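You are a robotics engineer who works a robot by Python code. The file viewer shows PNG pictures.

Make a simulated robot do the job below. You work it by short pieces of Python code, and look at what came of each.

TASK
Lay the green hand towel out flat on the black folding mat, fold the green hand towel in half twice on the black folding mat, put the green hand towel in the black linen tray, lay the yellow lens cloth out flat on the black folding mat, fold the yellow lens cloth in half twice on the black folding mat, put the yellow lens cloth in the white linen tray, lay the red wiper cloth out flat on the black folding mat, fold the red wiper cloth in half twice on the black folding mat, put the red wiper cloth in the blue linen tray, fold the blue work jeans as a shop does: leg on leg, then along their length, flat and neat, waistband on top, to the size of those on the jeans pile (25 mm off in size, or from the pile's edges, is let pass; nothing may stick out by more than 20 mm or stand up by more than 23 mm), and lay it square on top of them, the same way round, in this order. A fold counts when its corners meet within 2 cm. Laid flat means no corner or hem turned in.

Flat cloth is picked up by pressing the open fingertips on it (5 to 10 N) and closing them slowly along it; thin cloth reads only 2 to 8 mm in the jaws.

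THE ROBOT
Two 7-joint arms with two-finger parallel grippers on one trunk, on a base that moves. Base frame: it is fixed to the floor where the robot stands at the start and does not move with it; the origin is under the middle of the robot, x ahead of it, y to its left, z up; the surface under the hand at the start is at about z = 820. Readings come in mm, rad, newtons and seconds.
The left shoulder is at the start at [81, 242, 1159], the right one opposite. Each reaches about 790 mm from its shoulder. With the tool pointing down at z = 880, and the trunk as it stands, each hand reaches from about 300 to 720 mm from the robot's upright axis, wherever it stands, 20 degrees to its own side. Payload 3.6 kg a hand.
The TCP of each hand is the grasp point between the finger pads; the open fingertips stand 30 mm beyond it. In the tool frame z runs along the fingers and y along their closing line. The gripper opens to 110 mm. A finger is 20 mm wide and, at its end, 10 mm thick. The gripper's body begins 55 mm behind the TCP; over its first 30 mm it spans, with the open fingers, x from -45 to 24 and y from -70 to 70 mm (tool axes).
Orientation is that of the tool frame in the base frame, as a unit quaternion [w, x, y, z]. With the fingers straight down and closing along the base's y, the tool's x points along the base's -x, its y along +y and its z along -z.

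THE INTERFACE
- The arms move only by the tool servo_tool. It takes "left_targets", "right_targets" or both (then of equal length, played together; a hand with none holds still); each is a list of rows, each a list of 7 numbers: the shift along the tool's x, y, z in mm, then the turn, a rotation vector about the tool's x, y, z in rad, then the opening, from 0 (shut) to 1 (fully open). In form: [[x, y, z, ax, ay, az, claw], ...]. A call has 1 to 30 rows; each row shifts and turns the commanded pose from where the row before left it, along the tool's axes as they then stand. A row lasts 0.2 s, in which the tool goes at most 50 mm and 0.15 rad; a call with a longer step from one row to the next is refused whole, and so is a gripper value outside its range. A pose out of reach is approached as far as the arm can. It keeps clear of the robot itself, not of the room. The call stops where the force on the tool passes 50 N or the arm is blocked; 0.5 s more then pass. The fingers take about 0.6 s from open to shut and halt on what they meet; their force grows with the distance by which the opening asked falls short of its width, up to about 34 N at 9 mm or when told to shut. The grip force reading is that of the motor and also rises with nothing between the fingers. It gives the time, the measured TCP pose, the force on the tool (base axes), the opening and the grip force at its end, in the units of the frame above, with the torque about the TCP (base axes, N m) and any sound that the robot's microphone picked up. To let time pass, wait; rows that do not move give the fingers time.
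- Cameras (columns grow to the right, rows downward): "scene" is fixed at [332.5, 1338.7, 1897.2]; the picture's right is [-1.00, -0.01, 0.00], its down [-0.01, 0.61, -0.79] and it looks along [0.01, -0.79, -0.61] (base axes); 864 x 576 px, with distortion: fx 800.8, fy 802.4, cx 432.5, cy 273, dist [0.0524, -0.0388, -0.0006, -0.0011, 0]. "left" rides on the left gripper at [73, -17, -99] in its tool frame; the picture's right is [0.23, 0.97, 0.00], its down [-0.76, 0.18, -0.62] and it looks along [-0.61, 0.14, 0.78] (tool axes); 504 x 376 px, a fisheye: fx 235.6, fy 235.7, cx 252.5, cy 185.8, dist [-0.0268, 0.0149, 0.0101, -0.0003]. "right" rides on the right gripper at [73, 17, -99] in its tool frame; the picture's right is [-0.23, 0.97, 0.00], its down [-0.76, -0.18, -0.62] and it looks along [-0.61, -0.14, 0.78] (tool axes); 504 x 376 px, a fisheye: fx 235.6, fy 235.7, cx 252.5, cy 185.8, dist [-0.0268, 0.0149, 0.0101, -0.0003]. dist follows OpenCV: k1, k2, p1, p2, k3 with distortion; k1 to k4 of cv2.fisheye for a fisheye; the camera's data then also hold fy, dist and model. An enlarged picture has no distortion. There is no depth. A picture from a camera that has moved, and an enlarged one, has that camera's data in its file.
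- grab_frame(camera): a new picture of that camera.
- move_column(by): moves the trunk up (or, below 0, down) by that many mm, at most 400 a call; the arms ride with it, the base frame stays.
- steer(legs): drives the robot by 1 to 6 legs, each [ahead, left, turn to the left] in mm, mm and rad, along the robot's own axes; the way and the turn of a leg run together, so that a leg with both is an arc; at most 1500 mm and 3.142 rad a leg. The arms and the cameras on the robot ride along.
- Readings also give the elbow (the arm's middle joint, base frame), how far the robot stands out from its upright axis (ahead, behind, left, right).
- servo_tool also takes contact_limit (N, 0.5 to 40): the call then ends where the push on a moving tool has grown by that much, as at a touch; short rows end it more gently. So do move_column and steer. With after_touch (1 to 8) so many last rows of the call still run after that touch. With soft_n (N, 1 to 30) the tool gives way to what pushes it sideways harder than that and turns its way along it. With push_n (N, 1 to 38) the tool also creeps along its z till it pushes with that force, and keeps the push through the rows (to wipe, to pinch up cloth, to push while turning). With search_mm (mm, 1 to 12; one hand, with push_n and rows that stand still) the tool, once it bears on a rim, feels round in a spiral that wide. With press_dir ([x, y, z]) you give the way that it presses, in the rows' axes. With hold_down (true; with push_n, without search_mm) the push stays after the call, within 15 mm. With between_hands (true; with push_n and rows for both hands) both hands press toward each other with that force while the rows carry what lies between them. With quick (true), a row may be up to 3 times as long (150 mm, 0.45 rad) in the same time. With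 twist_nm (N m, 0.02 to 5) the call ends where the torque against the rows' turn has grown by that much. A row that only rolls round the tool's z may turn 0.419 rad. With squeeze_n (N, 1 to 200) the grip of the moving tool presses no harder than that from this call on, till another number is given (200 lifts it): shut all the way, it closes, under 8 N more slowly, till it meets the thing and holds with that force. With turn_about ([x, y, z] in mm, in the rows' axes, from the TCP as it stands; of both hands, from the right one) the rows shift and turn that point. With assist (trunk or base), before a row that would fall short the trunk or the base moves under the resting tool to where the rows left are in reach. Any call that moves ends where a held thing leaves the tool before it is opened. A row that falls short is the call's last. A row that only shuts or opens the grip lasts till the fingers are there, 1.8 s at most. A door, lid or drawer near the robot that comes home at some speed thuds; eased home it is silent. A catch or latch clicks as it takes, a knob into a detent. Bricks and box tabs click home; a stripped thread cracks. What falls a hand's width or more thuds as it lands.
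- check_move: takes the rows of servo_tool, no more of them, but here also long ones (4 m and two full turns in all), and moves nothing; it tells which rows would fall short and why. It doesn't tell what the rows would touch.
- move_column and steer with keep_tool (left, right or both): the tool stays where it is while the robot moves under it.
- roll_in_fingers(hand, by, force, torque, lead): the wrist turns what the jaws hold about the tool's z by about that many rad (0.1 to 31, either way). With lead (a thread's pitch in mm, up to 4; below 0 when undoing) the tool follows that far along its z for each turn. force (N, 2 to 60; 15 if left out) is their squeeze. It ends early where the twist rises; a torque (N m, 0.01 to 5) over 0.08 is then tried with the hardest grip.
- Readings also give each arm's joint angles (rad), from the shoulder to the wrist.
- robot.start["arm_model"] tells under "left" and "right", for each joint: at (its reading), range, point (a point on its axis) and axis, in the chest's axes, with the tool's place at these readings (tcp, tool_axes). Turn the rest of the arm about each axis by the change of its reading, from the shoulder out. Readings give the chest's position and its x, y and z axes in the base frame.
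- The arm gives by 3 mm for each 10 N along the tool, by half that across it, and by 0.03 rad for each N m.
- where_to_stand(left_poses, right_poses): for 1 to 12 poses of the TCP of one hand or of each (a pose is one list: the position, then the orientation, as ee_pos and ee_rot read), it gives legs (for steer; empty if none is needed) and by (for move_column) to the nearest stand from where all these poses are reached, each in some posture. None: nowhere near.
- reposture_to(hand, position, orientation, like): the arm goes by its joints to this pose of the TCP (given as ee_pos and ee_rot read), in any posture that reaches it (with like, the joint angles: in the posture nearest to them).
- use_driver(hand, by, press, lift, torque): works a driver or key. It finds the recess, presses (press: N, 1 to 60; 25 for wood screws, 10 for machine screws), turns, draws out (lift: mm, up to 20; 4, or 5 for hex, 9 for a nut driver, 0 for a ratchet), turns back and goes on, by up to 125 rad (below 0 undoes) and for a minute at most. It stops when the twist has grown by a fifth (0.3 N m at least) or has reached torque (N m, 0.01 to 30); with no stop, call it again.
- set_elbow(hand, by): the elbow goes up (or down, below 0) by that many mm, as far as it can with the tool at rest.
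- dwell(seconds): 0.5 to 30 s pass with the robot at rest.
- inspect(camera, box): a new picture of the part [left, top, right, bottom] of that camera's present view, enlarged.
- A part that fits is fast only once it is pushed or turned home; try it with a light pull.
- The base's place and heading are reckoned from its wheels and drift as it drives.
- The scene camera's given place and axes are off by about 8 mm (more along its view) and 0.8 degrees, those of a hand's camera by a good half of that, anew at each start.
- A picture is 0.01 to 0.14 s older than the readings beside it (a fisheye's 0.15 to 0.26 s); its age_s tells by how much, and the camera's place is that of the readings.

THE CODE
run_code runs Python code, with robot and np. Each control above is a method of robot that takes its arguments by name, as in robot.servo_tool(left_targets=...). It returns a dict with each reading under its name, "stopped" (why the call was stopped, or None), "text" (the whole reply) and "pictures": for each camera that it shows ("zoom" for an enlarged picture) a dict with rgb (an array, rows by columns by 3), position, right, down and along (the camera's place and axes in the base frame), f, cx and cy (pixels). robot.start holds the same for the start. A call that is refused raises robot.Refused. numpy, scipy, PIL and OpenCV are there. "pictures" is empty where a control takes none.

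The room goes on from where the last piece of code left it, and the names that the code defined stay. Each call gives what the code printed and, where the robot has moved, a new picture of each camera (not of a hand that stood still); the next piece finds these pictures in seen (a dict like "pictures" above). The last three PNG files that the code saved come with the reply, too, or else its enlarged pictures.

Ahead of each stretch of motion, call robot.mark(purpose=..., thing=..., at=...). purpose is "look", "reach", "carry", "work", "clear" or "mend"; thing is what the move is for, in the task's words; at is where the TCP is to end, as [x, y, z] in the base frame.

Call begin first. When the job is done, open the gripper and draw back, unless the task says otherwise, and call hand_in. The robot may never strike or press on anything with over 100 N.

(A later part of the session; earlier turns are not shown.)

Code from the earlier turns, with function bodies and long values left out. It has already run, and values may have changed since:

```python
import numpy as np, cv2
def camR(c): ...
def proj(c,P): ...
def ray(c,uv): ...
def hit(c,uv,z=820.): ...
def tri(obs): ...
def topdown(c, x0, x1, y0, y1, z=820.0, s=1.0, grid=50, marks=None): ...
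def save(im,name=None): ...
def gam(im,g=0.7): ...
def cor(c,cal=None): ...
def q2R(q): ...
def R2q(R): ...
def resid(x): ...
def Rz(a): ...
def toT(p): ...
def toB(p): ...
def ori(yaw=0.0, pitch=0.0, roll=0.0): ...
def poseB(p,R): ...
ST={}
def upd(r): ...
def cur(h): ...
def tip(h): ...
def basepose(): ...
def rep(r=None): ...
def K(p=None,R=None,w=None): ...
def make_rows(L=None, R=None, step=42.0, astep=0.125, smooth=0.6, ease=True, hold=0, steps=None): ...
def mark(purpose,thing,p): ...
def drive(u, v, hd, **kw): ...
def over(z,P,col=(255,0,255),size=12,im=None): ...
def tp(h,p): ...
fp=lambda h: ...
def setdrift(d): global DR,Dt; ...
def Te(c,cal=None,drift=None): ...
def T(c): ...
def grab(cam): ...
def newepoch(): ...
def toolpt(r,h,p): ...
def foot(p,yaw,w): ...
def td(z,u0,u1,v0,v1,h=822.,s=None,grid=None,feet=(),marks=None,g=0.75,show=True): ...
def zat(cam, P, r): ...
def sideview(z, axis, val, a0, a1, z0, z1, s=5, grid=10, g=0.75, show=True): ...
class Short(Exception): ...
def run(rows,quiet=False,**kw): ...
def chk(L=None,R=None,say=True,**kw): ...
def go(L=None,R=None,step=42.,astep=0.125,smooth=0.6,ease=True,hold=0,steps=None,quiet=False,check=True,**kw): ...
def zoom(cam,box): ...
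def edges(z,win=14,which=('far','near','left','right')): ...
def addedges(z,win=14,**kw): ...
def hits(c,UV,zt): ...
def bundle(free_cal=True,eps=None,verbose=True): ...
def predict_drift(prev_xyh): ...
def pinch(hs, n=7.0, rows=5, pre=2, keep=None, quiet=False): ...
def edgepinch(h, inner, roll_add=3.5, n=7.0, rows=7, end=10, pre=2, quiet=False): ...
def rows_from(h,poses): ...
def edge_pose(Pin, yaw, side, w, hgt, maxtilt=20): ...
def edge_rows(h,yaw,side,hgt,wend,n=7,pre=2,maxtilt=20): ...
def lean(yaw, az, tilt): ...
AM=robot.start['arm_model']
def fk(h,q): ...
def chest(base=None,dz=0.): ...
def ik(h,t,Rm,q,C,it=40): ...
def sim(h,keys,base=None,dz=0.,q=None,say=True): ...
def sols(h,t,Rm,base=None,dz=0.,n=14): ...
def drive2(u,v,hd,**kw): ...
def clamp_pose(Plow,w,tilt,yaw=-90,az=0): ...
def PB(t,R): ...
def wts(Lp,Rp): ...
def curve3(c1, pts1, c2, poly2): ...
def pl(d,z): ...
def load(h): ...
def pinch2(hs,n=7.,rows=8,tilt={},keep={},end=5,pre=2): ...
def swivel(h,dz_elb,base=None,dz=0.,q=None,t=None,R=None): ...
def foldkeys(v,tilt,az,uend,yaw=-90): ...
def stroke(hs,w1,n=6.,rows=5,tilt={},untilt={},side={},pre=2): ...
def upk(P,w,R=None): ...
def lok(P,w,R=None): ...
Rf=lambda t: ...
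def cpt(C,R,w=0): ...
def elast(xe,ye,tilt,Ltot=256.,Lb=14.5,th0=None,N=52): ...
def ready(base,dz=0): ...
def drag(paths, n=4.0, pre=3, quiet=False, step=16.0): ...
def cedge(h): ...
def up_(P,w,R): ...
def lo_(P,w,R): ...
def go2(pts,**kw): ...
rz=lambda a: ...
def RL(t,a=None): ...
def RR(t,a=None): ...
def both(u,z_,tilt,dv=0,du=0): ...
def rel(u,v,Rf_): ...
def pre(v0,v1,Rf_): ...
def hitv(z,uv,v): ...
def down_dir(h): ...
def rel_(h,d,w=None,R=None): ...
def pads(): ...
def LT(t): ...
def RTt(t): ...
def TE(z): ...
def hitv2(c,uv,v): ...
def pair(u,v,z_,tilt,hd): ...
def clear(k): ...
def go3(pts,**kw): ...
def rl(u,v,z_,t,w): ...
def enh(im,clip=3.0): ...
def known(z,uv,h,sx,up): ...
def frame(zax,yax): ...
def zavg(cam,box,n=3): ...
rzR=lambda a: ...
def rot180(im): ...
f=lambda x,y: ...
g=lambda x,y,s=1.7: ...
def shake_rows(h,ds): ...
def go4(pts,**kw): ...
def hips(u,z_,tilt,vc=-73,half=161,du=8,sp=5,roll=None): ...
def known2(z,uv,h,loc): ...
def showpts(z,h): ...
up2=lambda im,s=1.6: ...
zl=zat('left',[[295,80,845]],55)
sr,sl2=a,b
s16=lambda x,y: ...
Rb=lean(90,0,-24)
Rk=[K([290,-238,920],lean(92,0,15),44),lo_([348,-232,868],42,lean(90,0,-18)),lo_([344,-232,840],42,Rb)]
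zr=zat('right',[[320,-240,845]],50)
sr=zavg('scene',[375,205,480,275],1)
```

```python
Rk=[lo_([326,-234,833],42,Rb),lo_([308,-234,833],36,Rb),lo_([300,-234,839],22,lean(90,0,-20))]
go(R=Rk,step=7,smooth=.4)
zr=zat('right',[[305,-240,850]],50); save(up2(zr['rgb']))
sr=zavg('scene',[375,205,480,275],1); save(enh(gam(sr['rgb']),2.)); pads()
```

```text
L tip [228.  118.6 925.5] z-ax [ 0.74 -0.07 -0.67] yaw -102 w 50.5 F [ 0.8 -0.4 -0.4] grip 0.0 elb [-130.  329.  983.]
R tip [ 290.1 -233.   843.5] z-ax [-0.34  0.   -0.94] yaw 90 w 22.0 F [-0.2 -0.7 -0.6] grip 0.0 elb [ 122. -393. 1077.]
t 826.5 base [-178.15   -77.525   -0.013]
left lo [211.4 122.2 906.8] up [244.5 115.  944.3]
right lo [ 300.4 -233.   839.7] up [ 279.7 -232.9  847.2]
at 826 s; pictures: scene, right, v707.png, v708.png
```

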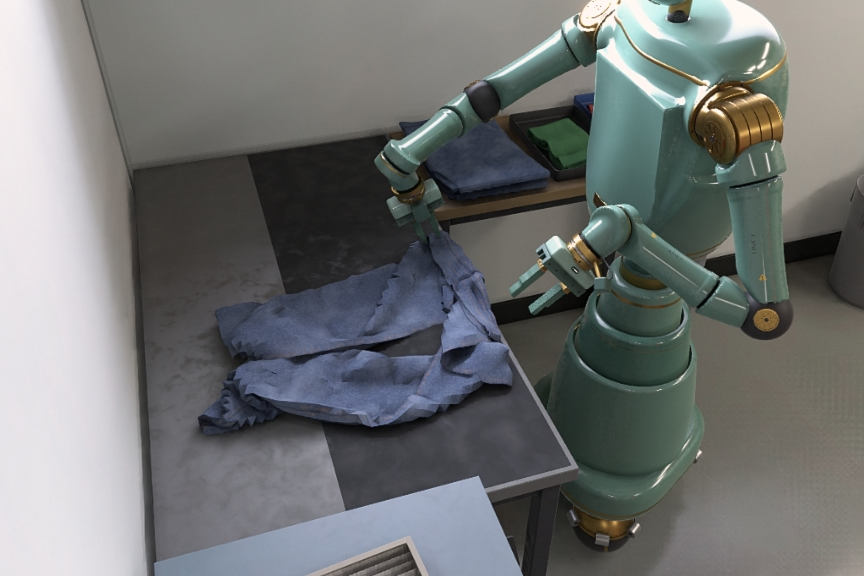

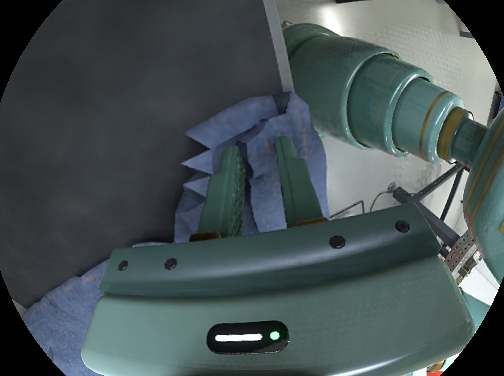

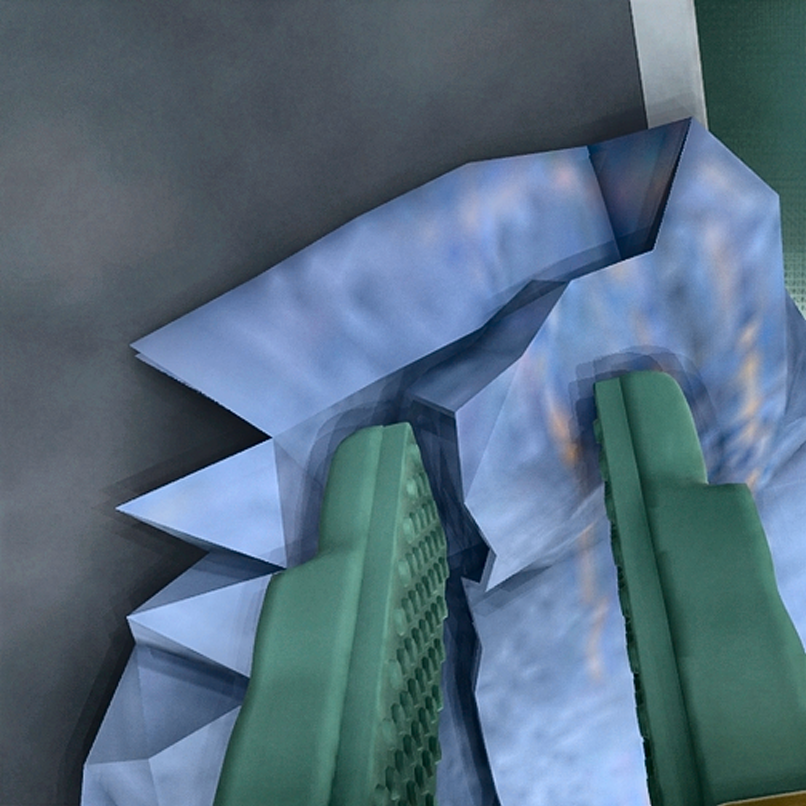

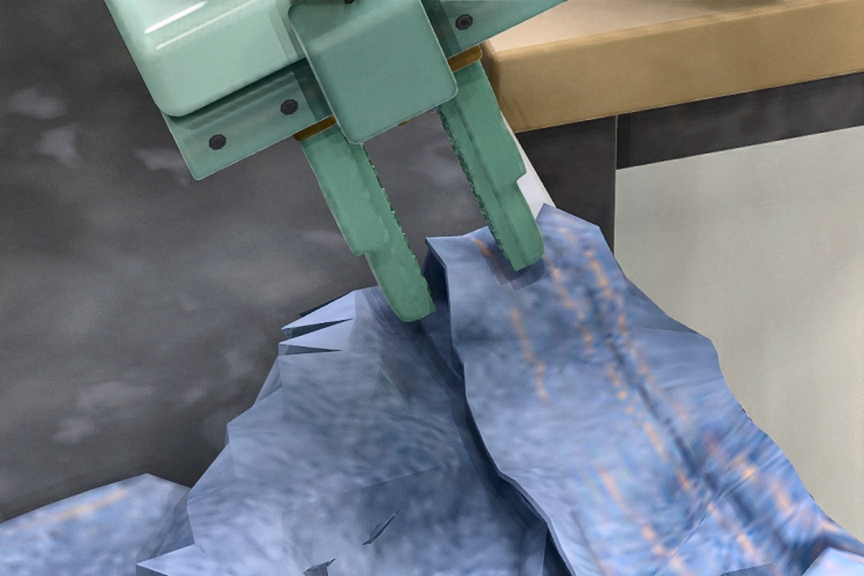

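```python
s_=open('lib.py').read()
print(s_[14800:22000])
gs=grab('scene'); gr=grab('right'); gl=grab('left')
zs=zat('scene',[[230,250,821],[230,-300,821],[860,250,821],[860,-300,821]],30)
save(gam(zs['rgb'],.7)); save(gam(gr['rgb'],.7)); save(gam(gl['rgb'],.7))
```

```text
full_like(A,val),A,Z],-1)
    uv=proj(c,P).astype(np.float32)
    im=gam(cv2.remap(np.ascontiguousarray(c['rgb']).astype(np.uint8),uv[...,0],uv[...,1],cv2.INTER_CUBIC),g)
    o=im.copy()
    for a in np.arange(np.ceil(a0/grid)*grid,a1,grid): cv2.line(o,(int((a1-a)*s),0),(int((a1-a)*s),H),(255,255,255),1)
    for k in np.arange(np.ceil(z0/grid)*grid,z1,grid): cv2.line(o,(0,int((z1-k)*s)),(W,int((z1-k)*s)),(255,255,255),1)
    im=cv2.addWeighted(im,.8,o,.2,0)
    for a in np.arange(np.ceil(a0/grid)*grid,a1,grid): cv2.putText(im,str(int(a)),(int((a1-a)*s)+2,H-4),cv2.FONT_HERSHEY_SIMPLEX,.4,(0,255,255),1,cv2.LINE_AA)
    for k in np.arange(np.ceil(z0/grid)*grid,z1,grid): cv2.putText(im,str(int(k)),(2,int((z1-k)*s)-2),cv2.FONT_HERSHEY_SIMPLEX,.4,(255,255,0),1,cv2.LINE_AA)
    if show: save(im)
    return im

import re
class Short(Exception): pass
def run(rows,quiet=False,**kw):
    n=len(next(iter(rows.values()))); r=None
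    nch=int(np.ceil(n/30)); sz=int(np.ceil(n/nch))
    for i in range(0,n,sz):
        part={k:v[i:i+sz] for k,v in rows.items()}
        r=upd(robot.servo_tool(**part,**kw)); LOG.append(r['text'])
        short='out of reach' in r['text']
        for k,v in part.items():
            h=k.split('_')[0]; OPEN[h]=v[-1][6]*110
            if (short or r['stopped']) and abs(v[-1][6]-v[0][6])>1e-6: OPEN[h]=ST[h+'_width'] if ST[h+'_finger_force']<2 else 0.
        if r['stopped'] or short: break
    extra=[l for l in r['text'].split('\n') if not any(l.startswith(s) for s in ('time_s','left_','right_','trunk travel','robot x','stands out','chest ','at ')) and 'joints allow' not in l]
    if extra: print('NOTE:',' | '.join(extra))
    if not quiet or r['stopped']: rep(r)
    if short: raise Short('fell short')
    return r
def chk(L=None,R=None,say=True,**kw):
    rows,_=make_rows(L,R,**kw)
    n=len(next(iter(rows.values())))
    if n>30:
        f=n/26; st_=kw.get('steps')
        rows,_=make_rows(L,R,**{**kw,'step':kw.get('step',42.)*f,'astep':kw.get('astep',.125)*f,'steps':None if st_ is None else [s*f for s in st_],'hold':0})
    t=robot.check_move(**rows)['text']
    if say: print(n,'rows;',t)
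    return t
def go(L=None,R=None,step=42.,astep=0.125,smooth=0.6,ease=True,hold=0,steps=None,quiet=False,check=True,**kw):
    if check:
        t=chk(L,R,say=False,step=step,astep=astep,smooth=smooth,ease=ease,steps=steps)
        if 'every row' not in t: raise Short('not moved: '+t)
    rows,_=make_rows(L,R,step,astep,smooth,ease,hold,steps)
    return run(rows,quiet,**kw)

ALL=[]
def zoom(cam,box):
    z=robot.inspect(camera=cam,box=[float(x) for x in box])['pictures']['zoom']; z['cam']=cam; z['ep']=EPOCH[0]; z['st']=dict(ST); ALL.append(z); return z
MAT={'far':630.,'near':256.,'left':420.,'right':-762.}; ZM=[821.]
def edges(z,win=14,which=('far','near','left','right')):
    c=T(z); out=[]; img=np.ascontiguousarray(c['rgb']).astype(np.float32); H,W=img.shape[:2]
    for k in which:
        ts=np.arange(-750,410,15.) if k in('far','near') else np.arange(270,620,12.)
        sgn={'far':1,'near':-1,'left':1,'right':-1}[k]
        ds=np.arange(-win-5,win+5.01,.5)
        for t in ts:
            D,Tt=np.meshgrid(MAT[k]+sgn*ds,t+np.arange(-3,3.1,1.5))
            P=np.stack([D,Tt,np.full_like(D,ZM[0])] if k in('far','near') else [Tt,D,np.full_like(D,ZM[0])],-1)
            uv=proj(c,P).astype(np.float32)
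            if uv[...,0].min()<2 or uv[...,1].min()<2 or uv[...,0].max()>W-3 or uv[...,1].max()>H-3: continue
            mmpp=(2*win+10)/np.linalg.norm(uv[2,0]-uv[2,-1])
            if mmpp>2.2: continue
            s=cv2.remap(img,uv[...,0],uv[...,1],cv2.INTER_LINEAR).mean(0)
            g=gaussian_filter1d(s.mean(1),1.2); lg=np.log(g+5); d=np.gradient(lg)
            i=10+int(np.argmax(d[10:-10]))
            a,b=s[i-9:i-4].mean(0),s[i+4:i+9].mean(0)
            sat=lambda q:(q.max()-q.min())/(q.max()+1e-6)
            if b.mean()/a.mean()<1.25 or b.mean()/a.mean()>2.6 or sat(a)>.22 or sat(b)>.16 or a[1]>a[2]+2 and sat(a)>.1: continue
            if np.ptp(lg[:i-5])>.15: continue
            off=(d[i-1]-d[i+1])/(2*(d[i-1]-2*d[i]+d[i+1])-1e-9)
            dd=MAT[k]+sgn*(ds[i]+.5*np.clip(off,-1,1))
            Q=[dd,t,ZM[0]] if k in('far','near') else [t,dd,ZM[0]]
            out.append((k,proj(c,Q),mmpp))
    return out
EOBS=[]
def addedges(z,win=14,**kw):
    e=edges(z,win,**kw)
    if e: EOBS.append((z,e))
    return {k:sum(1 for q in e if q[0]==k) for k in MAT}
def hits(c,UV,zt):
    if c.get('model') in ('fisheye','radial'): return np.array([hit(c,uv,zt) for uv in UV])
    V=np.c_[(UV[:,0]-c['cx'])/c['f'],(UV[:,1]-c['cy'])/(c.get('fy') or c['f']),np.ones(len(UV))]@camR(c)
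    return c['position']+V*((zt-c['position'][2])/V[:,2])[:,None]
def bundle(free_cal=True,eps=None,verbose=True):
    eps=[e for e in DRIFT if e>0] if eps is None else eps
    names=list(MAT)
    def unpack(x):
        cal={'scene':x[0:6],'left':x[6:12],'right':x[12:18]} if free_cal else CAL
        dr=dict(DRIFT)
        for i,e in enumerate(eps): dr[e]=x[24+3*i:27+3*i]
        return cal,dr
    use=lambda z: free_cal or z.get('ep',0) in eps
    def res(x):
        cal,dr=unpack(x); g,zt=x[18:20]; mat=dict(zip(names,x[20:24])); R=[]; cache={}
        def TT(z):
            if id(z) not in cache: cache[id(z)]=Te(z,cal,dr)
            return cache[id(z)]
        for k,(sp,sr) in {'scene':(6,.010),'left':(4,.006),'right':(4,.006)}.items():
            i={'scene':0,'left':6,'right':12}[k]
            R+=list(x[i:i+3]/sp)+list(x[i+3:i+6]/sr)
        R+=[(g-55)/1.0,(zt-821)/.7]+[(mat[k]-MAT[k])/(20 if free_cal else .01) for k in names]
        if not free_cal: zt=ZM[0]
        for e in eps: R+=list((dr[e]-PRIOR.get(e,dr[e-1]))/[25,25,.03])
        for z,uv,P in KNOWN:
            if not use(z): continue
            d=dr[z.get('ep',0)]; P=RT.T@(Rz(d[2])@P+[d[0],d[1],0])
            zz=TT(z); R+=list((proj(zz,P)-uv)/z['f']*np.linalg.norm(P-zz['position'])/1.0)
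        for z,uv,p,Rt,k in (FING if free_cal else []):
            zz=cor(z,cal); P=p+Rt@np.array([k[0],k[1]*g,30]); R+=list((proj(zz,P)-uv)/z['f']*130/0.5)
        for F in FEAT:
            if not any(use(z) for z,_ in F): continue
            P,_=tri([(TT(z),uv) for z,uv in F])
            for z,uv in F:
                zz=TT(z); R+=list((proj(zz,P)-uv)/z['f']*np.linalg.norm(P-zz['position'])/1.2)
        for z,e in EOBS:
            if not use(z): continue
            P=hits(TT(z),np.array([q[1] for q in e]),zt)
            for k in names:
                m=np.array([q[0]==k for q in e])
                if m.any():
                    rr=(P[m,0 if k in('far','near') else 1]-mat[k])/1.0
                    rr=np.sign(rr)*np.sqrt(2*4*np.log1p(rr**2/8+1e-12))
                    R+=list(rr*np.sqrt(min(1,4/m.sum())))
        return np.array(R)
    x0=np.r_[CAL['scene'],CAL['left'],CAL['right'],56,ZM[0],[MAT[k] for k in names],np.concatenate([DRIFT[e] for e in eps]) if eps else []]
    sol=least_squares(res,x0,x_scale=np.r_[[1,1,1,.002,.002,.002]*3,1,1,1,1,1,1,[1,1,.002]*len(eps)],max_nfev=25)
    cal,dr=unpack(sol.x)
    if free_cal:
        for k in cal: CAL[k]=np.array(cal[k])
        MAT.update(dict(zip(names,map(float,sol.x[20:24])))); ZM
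at 826 s; pictures: v709.png, v710.png, v711.png
```

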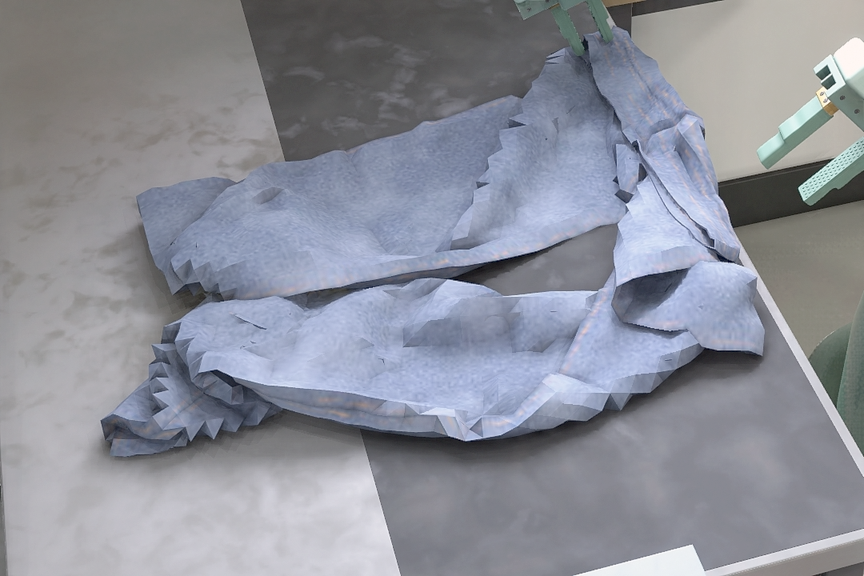

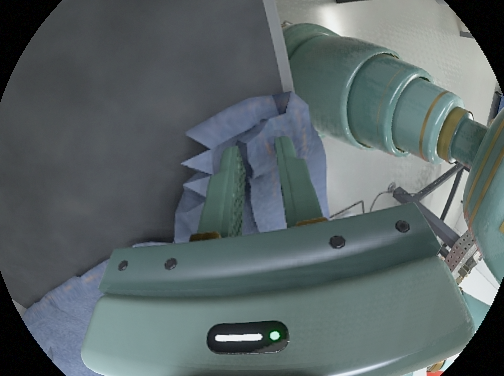

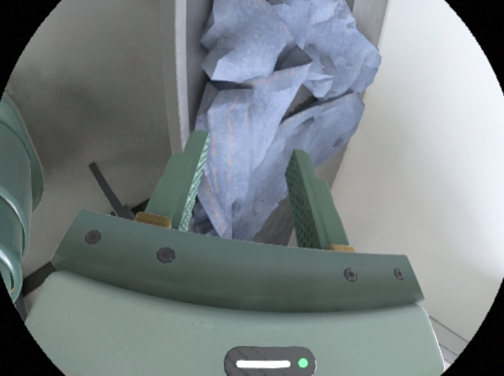

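```python
print(s_[22000:])
rep()
z1=zoom('right',[170,70,350,250]); save(gam(z1['rgb'],.7))
z2=zat('scene',[[230,-280,821],[380,-280,821],[230,-150,821],[380,-150,821]],15); save(gam(z2['rgb'],.7))
```

```text
[0]=float(sol.x[19])
    DRIFT.update(dr); setdrift(DRIFT[EPOCH[0]])
    if verbose:
        if free_cal: print(CAL,'\n',sol.x[18:20],MAT)
        print({e:DRIFT[e].round(4) for e in eps},'max res',np.abs(sol.fun[24:]).max().round(2),'rms',np.sqrt(np.mean(sol.fun[24:]**2)).round(2))
    return sol
PRIOR={}
L tip [228.  118.6 925.5] z-ax [ 0.74 -0.07 -0.67] yaw -102 w 50.5 F [ 0.8 -0.4 -0.4] grip 0.0 elb [-130.  329.  983.]
R tip [ 290.1 -233.   843.5] z-ax [-0.34  0.   -0.94] yaw 90 w 22.0 F [-0.2 -0.7 -0.6] grip 0.0 elb [ 122. -393. 1077.]
t 826.5 base [-178.15   -77.525   -0.013]
at 826 s; pictures: v712.png, v713.png
```

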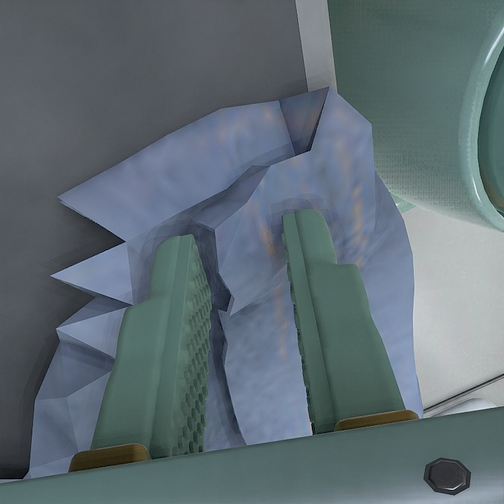

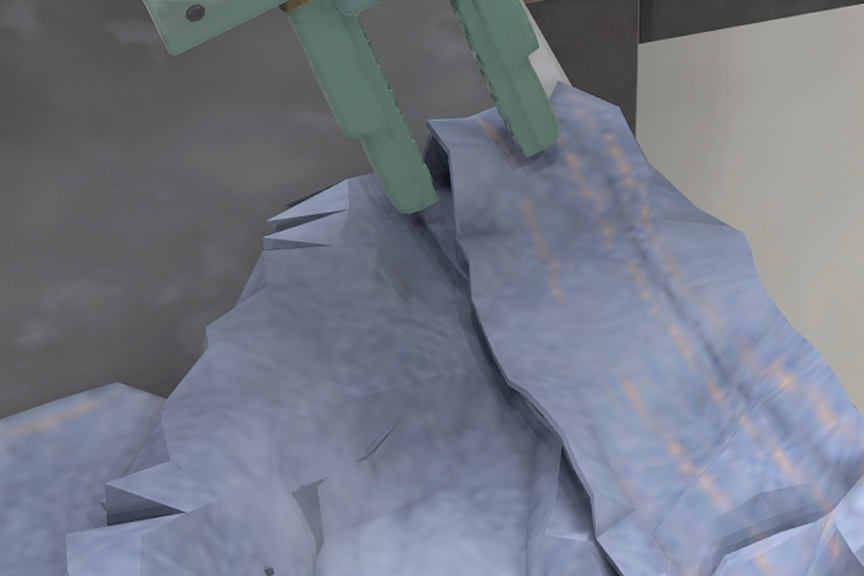

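```python
mark('reach','blue work jeans',tip('right'))
r=run({'right_targets':[[0,0,1.0,0,0,0,18/110],[0,0,1.0,0,0,0,13/110],[0,0,0,0,0,0,8/110],[0,0,0,0,0,0,0],[0,0,0,0,0,0,0]]})
z1=zoom('right',[170,70,350,250]); save(gam(z1['rgb'],.7))
z2=zat('scene',[[230,-280,821],[380,-280,821],[230,-150,821],[380,-150,821]],15); save(gam(z2['rgb'],.7))
```

```text
L tip [227.9 118.5 925.5] z-ax [ 0.74 -0.07 -0.67] yaw -102 w 50.5 F [ 0.3 -0.  -0.1] grip 0.1 elb [-130.  329.  983.]
R tip [ 288.9 -232.9  841.7] z-ax [-0.34  0.   -0.94] yaw 90 w 2.2 F [ 0.1  0.1 -0.6] grip 33.8 elb [ 121. -395. 1078.]
t 828.2 base [-178.15   -77.525   -0.013]
at 828 s; pictures: scene, right, v714.png, v715.png
```

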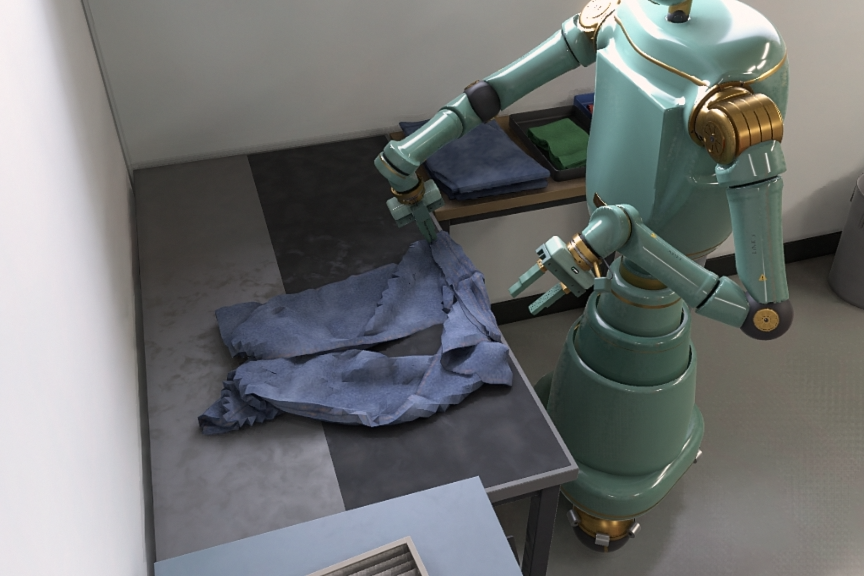

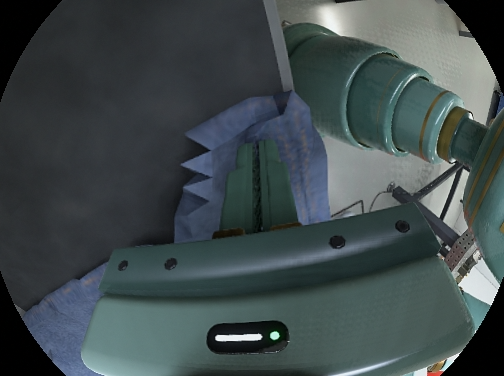

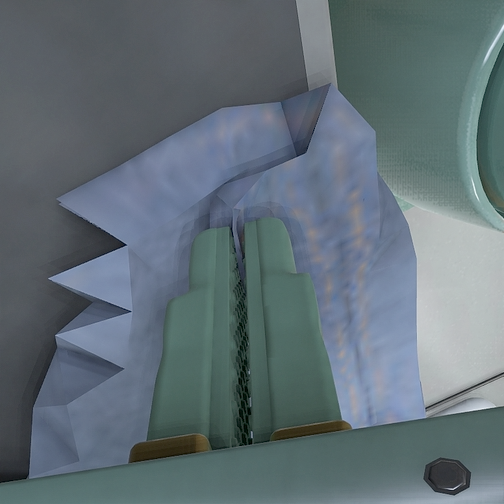

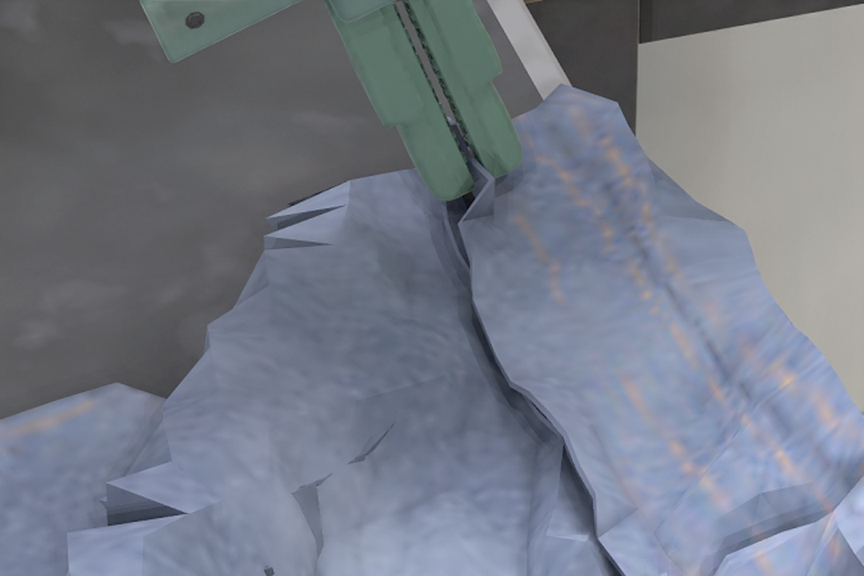

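```python
z2=zat('scene',[[220,-20,821],[380,-20,821],[220,180,821],[380,180,821]],15); save(gam(z2['rgb'],.7))
z3=zoom('left',[170,0,400,230]); save(gam(z3['rgb'],.7))
td(zs,200,900,-320,300,h=835)
```

```text
at 828 s; pictures: v716.png, v717.png, v718.png
```

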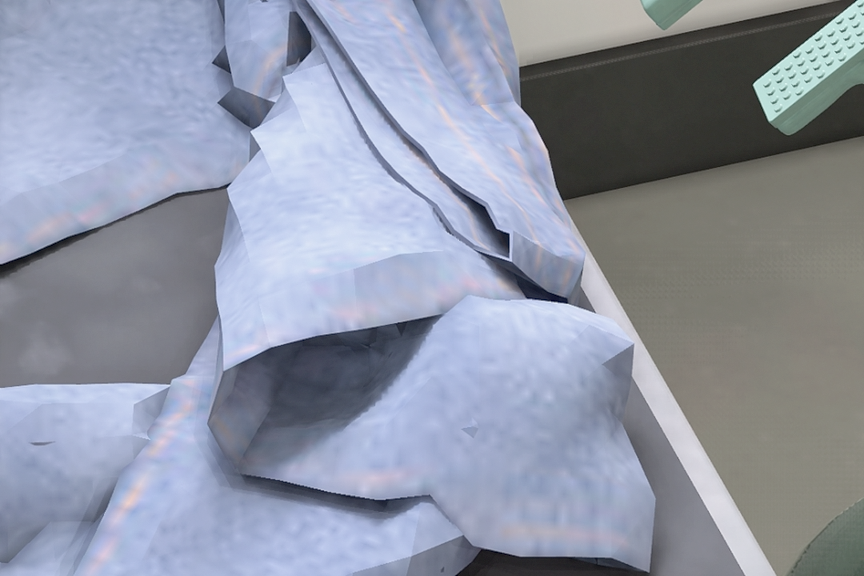

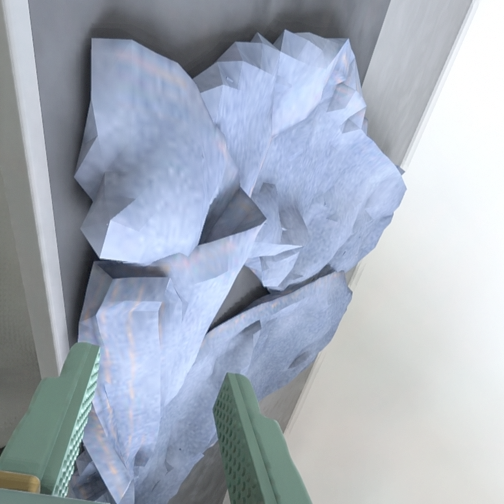

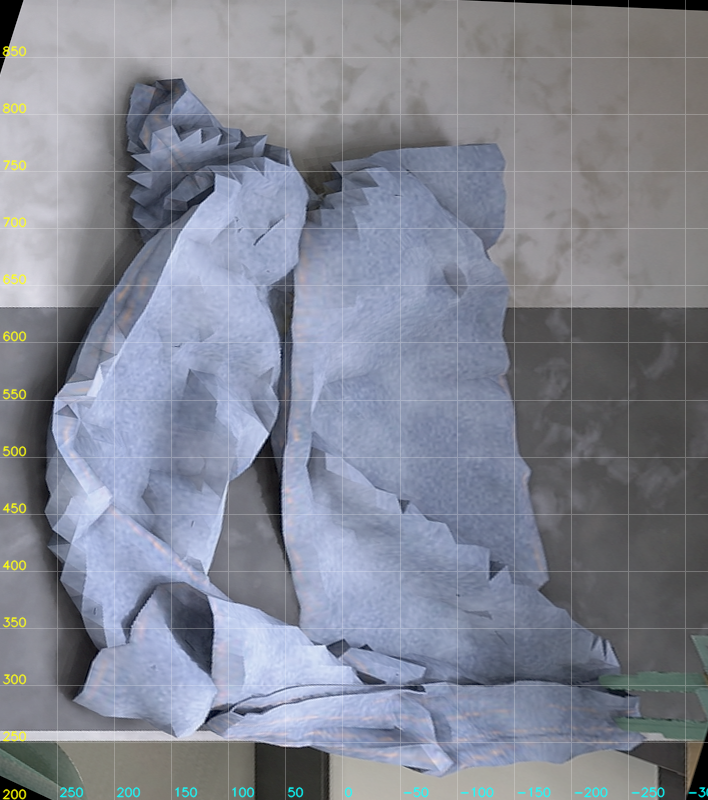

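```python
zs2=zat('scene',[[250,50,850],[330,50,850],[250,130,850],[330,130,850]],8); save(enh(gam(zs2['rgb'],.9),2.0))
zl2=zoom('left',[195,105,295,205]); save(enh(gam(zl2['rgb'],.9),2.0))
print(tri([(T(z2),(510,232)),(T(z3),(163,303))]))
print(tri([(T(z2),(510,260)),(T(z3),(167,278))]))
print(tri([(T(z2),(584,256)),(T(z3),(110,280))]))
```

```text
(array([287.3521, 117.7471, 869.5812]), [2.7319030821955925, 2.7319030821954833])
(array([291.6174, 130.0755, 868.4017]), [1.5242210170823778, 1.5242210170823145])
(array([263.2131, 127.1535, 854.6807]), [2.6035986688136776, 2.6035986688135986])
at 828 s; pictures: v719.png, v720.png
```

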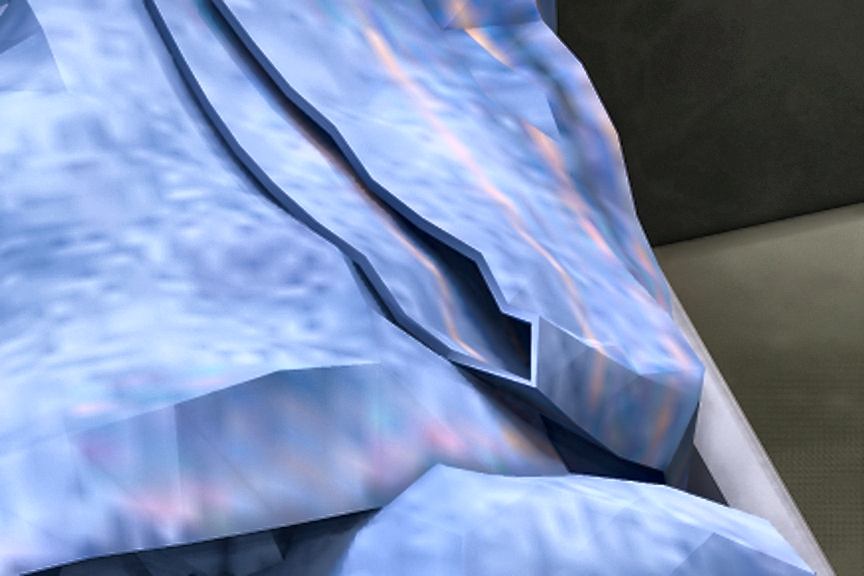

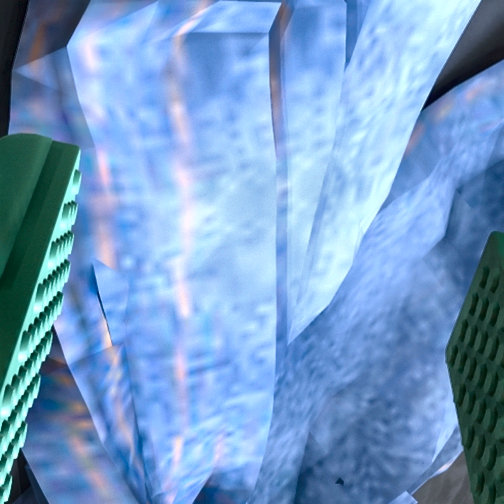

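```python
RLb=lean(-90,0,-22)
keys=[K((270,114,925),lean(-94,0,5),48),K((297,112,890),RLb,46)]
print(sim('left',keys))
t=chk(L=keys)
```

```text
[270. 114. 925.] err 28 [ 0.68  0.48 -0.62  1.93  1.85 -2.67  0.29] elbow [  58.  295. 1026.] wrist [ 251.  114. 1144.]
[297. 112. 890.] err 0 [ 0.97  0.34 -0.81  1.21  2.21 -2.74  0.25] elbow [ 126.  250. 1074.] wrist [ 379.  112. 1094.]
(array([ 0.9721,  0.3397, -0.8124,  1.2117,  2.2056, -2.7424,  0.2536]), np.False_)
11 rows; every row is in reach
at 828 s; pictures: scene
```

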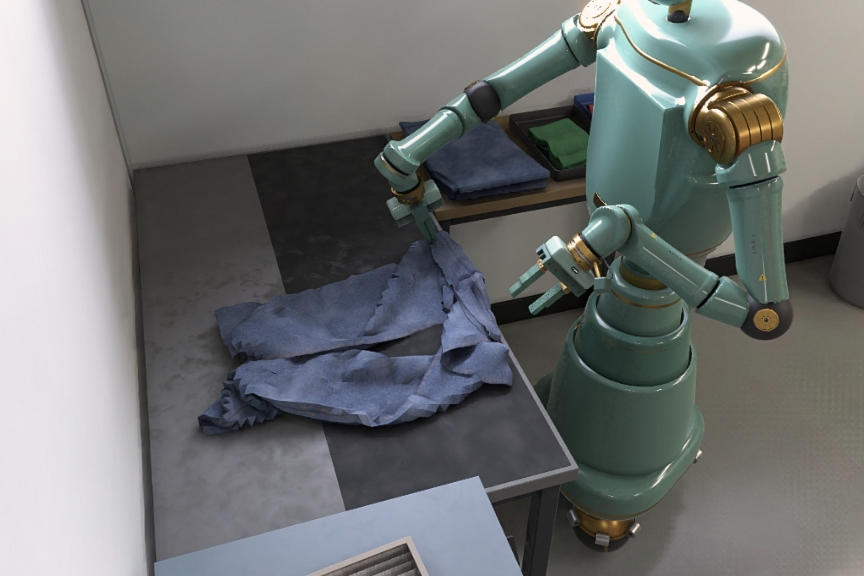

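```python
print(np.round(AM['left']['range'],2).tolist(), ST['left_joint angles'])
mark('reach','blue work jeans',(297,112,890))
go(L=keys)
z3=zoom('left',[150,60,370,280]); save(gam(z3['rgb'],.8))
z2=zat('scene',[[230,30,850],[350,30,850],[230,150,850],[350,150,850]],25); save(gam(z2['rgb'],.8))
print(ST['left_joint angles'])
```

```text
[[-1.15, 2.97], [-0.4, 2.57], [-2.57, 2.57], [0.03, 2.51], [-2.86, 2.86], [-2.86, 2.86], [-3.0, 3.0]] [-0.042, 0.588, -0.492, 2.452, 0.396, -1.59, -0.478]
L tip [294.9 113.8 889.2] z-ax [-0.38  0.   -0.93] yaw -90 w 46.0 F [0.7 0.4 0.4] grip 0.0 elb [ 129.  261. 1086.]
R tip [ 288.5 -232.5  841.3] z-ax [-0.34  0.   -0.94] yaw 90 w 2.2 F [-0.9  0.   0.3] grip 33.7 elb [ 119. -390. 1075.]
t 831.3 base [-178.15   -77.525   -0.013]
[1.018, 0.382, -0.916, 1.22, 2.194, -2.609, 0.178]
at 831 s; pictures: scene, left, v721.png, v722.png
```

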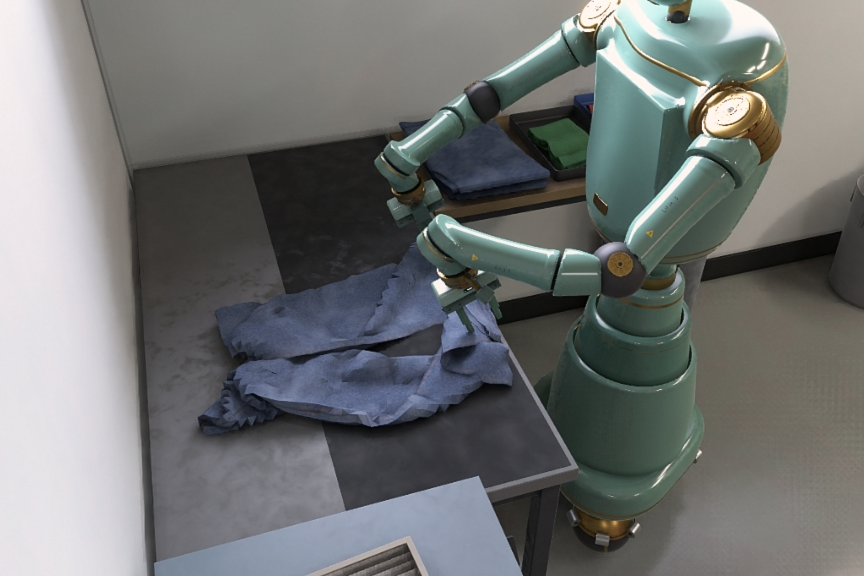

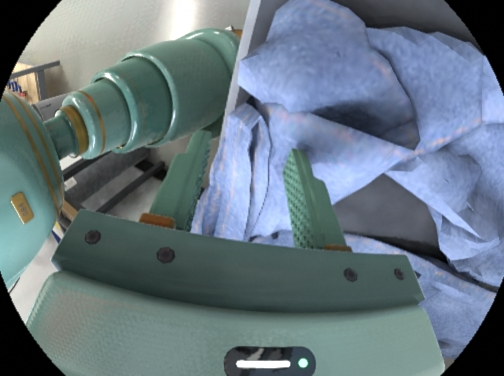

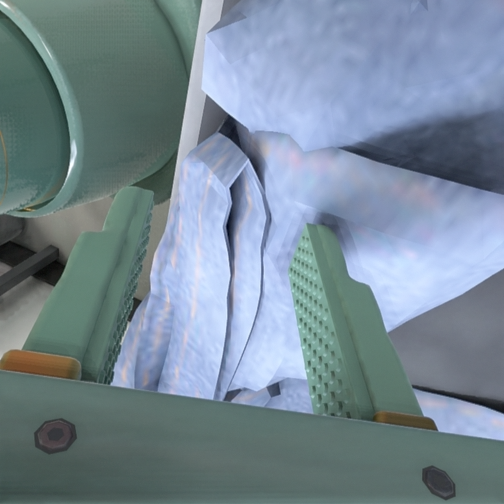

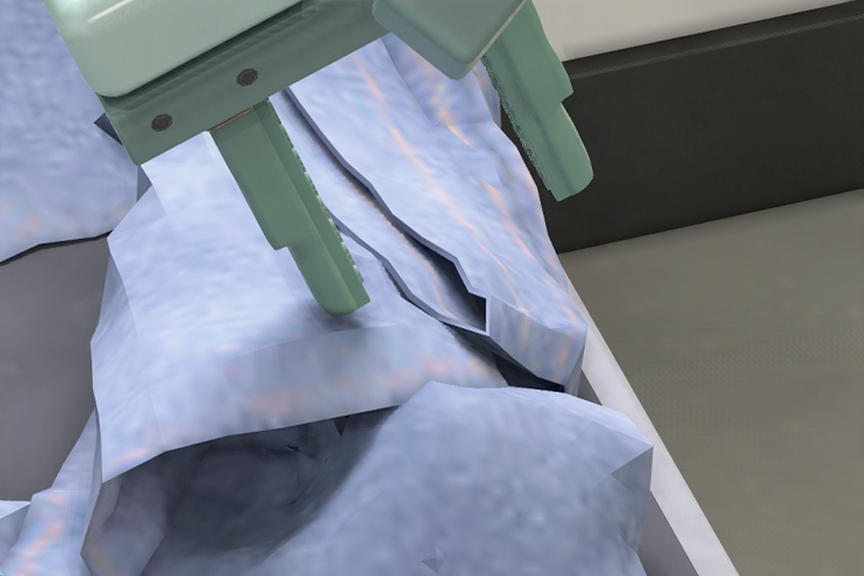

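```python
print(tri([(T(z2),(487,298)),(T(z3),(230,186))]))
print(tri([(T(z2),(487,332)),(T(z3),(249,160))]))
print(tri([(T(z2),(456,262)),(T(z3),(229,218))]))
print(tri([(T(z2),(408,298)),(T(z3),(268,222))]))
pads()
mark('reach','blue work jeans',(285,114,860))
go(L=[K((291,114,872),RLb,44),K((286,114,860),RLb,42)],step=15)
pads()
z3=zoom('left',[150,60,370,280]); save(gam(z3['rgb'],.8))
z2=zat('scene',[[230,30,850],[350,30,850],[230,150,850],[350,150,850]],25); save(gam(z2['rgb'],.8))
```

```text
(array([285.5647, 113.7892, 861.4823]), [1.2257532599653396, 1.225753259965359])
(array([290.7947, 126.9805, 863.9653]), [1.2393917554964082, 1.2393917554962857])
(array([288.9715, 102.2839, 863.7914]), [1.2676149899196547, 1.2676149899196547])
(array([302.9083, 105.8495, 860.0912]), [2.201821486702919, 2.2018214867028694])
left lo [316.2 113.9 880.5] up [273.6 113.7 897.9]
right lo [ 289.5 -232.5  840.9] up [ 287.5 -232.5  841.7]
L tip [287.  113.3 859.8] z-ax [-0.37 -0.   -0.93] yaw -90 w 41.7 F [-0.4  0.6  0.4] grip 0.1 elb [ 122.  262. 1076.]
R tip [ 288.8 -232.4  841.1] z-ax [-0.34  0.   -0.94] yaw 90 w 2.2 F [ 0.1 -0.1  0. ] grip 34.3 elb [ 119. -390. 1075.]
t 832.6 base [-178.15   -77.525   -0.013]
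left lo [306.4 113.4 852. ] up [267.7 113.2 867.5]
right lo [ 289.8 -232.4  840.7] up [ 287.7 -232.4  841.5]
at 833 s; pictures: scene, left, v723.png, v724.png
```

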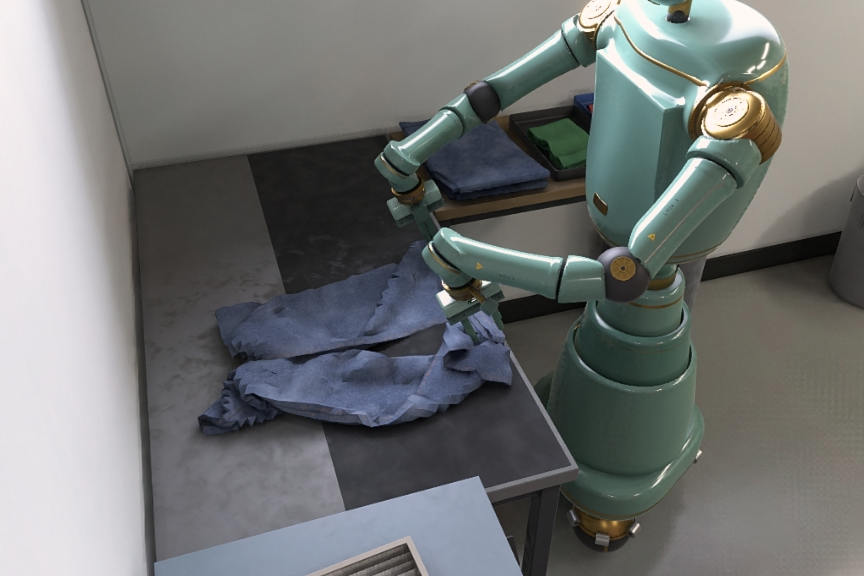

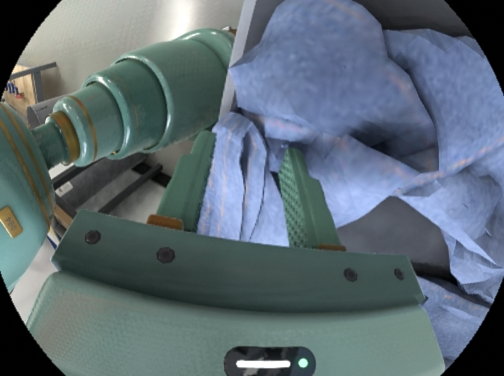

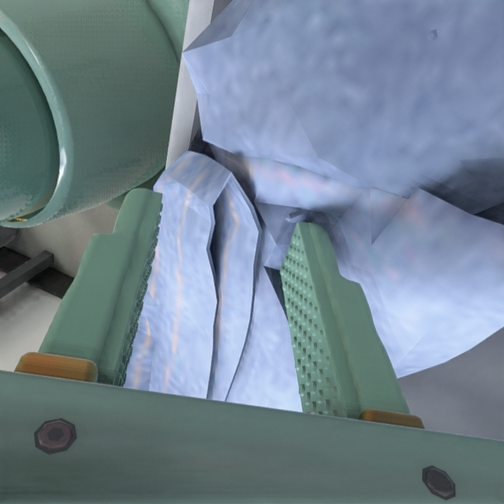

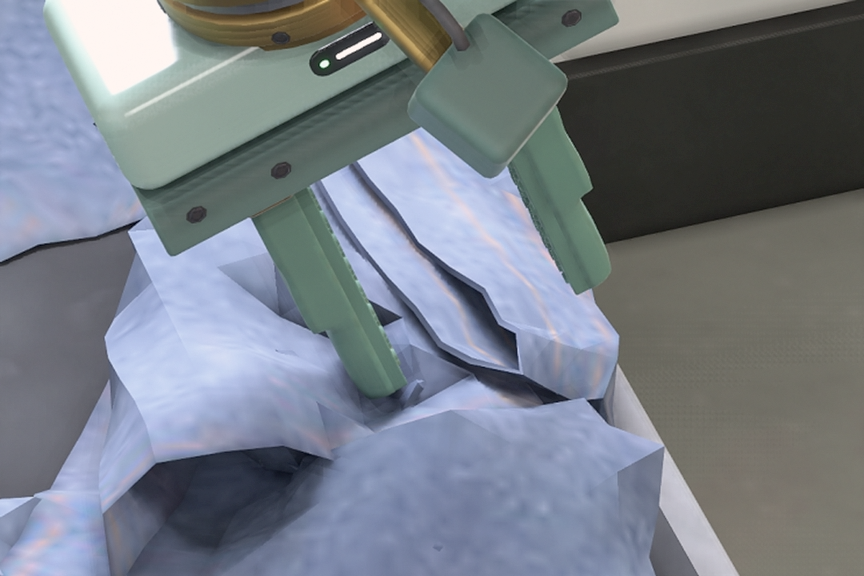

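```python
print(tri([(T(z2),(517,333)),(T(z3),(214,205))]))
print(tri([(T(z2),(520,372)),(T(z3),(231,175))]))
print(tri([(T(z2),(440,345)),(T(z3),(258,232))]))
print(tri([(T(z2),(485,290)),(T(z3),(209,247))]))
print(tri([(T(z2),(618,340)),(T(z3),(158,180))]))
print('pad',tri([(T(z2),(398,392)),(T(z3),(300,223))]))
```

```text
(array([277.1433, 113.3816, 847.8919]), [1.1352441027510147, 1.1352441027509854])
(array([281.0868, 126.3477, 848.2967]), [0.7739844978532773, 0.773984497853467])
(array([294.9283, 109.696 , 846.4265]), [1.3651802649383185, 1.3651802649383136])
(array([278.229,  95.167, 846.059]), [1.3763746296033377, 1.3763746296032204])
(array([245.8528, 103.6705, 828.3896]), [0.33149630639443256, 0.33149630639436756])
pad (array([307.5605, 116.6626, 841.5284]), [1.3025343866832182, 1.3025343866831645])
at 833 s; pictures: none, as the robot has not moved
```

```python
RLc=lean(-90,0,-17)
mark('reach','blue work jeans',(270,116,848))
go(L=[K((282,116,851),RLc,41),K((274,116,849),RLc,34)],step=10)
pads()
z3=zoom('left',[150,60,370,280]); save(gam(z3['rgb'],.8))
z2=zat('scene',[[230,30,850],[350,30,850],[230,150,850],[350,150,850]],25); save(gam(z2['rgb'],.8))
```

```text
L tip [274.2 114.3 849.5] z-ax [-0.29 -0.   -0.96] yaw -90 w 34.4 F [-0.6 -0.2  1.9] grip 0.1 elb [ 104.  283. 1060.]
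R tip [ 288.8 -232.5  841.1] z-ax [-0.34  0.   -0.94] yaw 90 w 2.2 F [0.5 0.  0.3] grip 34.4 elb [ 119. -390. 1075.]
t 833.9 base [-178.15   -77.525   -0.013]
left lo [290.7 114.2 844.5] up [257.8 114.4 854.6]
right lo [ 289.9 -232.5  840.7] up [ 287.8 -232.5  841.5]
at 834 s; pictures: scene, left, v725.png, v726.png
```

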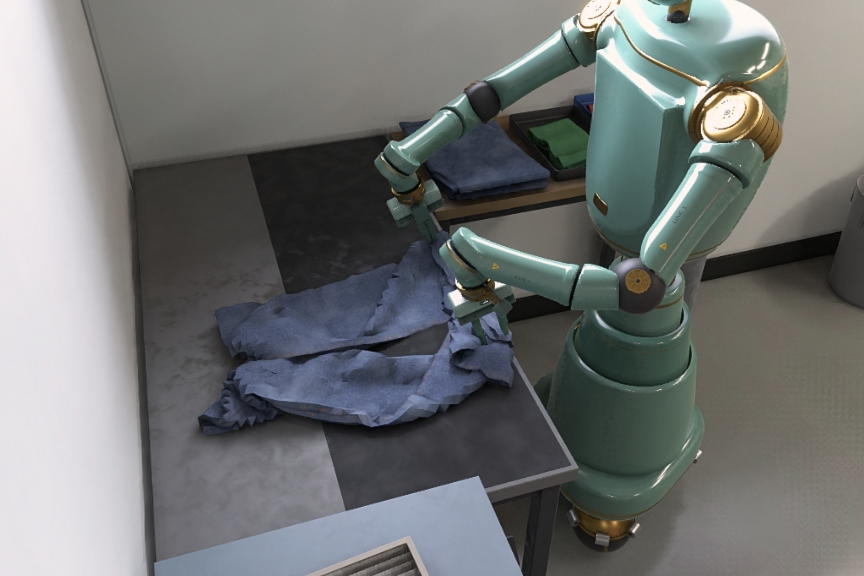

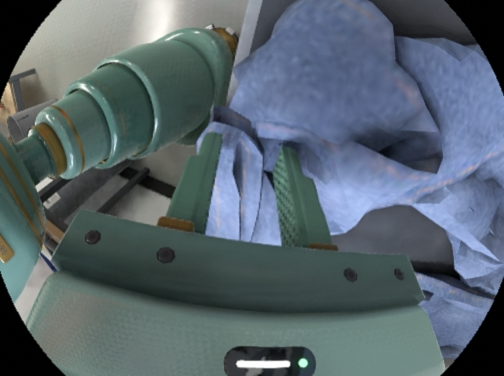

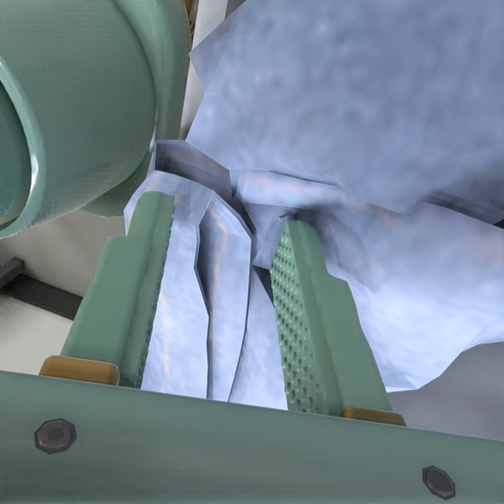

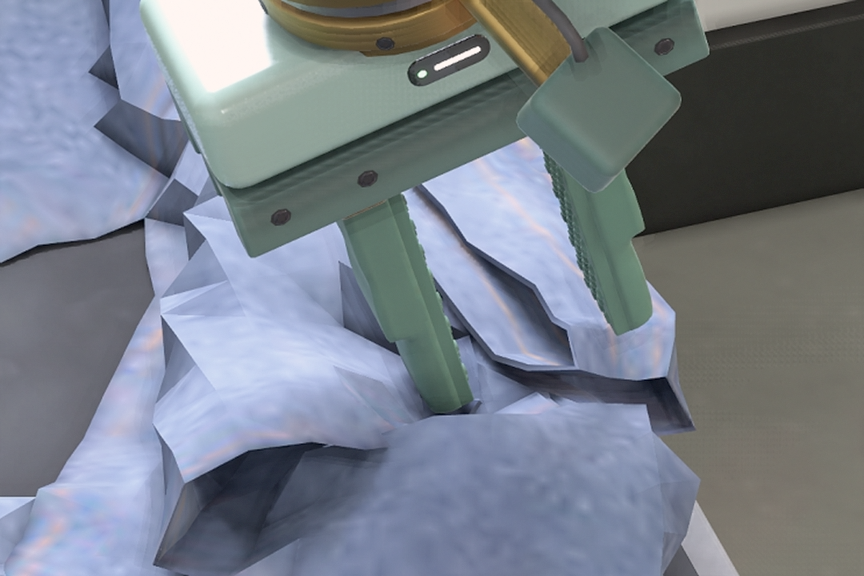

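```python
for a,b in [((568,328),(198,230)),((573,366),(214,196)),((497,358),(250,237)),((537,288),(196,275)),((676,312),(125,215)),((472,400),(288,220)),((617,334),(174,196))]:
    print(tri([(T(z2),a),(T(z3),b)]))
# pad corners as they should be seen
p,R=cur('left'); w=ST['left_width']
for s in (-1,1):
    for x in (10,-10):
        P=p+R@np.array([x,s*w/2,30]); print(s,x,P.round(1),proj(T(z2),P).round(0),proj(T(z3),P).round(0))
```

```text
(array([260.6849, 103.5373, 836.8576]), [1.8939174987842984, 1.893917498784314])
(array([265.3571, 120.0353, 840.4193]), [1.0949571145892751, 1.0949571145893908])
(array([280.6589, 109.6056, 838.8443]), [1.767572670873242, 1.7675726708731103])
(array([262.5705,  84.9442, 835.7999]), [3.6517245439374113, 3.6517245439374273])
(array([220.4691,  81.1   , 810.6641]), [0.23739918779271424, 0.2373991877926557])
(array([291.3006, 120.7482, 838.6696]), [1.9598867762657601, 1.9598867762658885])
(array([252.624 , 116.2458, 843.3631]), [0.6980631963786665, 0.6980631963786739])
-1 10 [257.9 124.4 854.6] [609. 326.] [177. 190.]
-1 -10 [257.7 104.4 854.6] [578. 270.] [168. 244.]
1 10 [290.7 124.2 844.4] [473. 387.] [283. 212.]
1 -10 [290.6 104.2 844.5] [443. 331.] [266. 262.]
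at 834 s; pictures: none, as the robot has not moved
```

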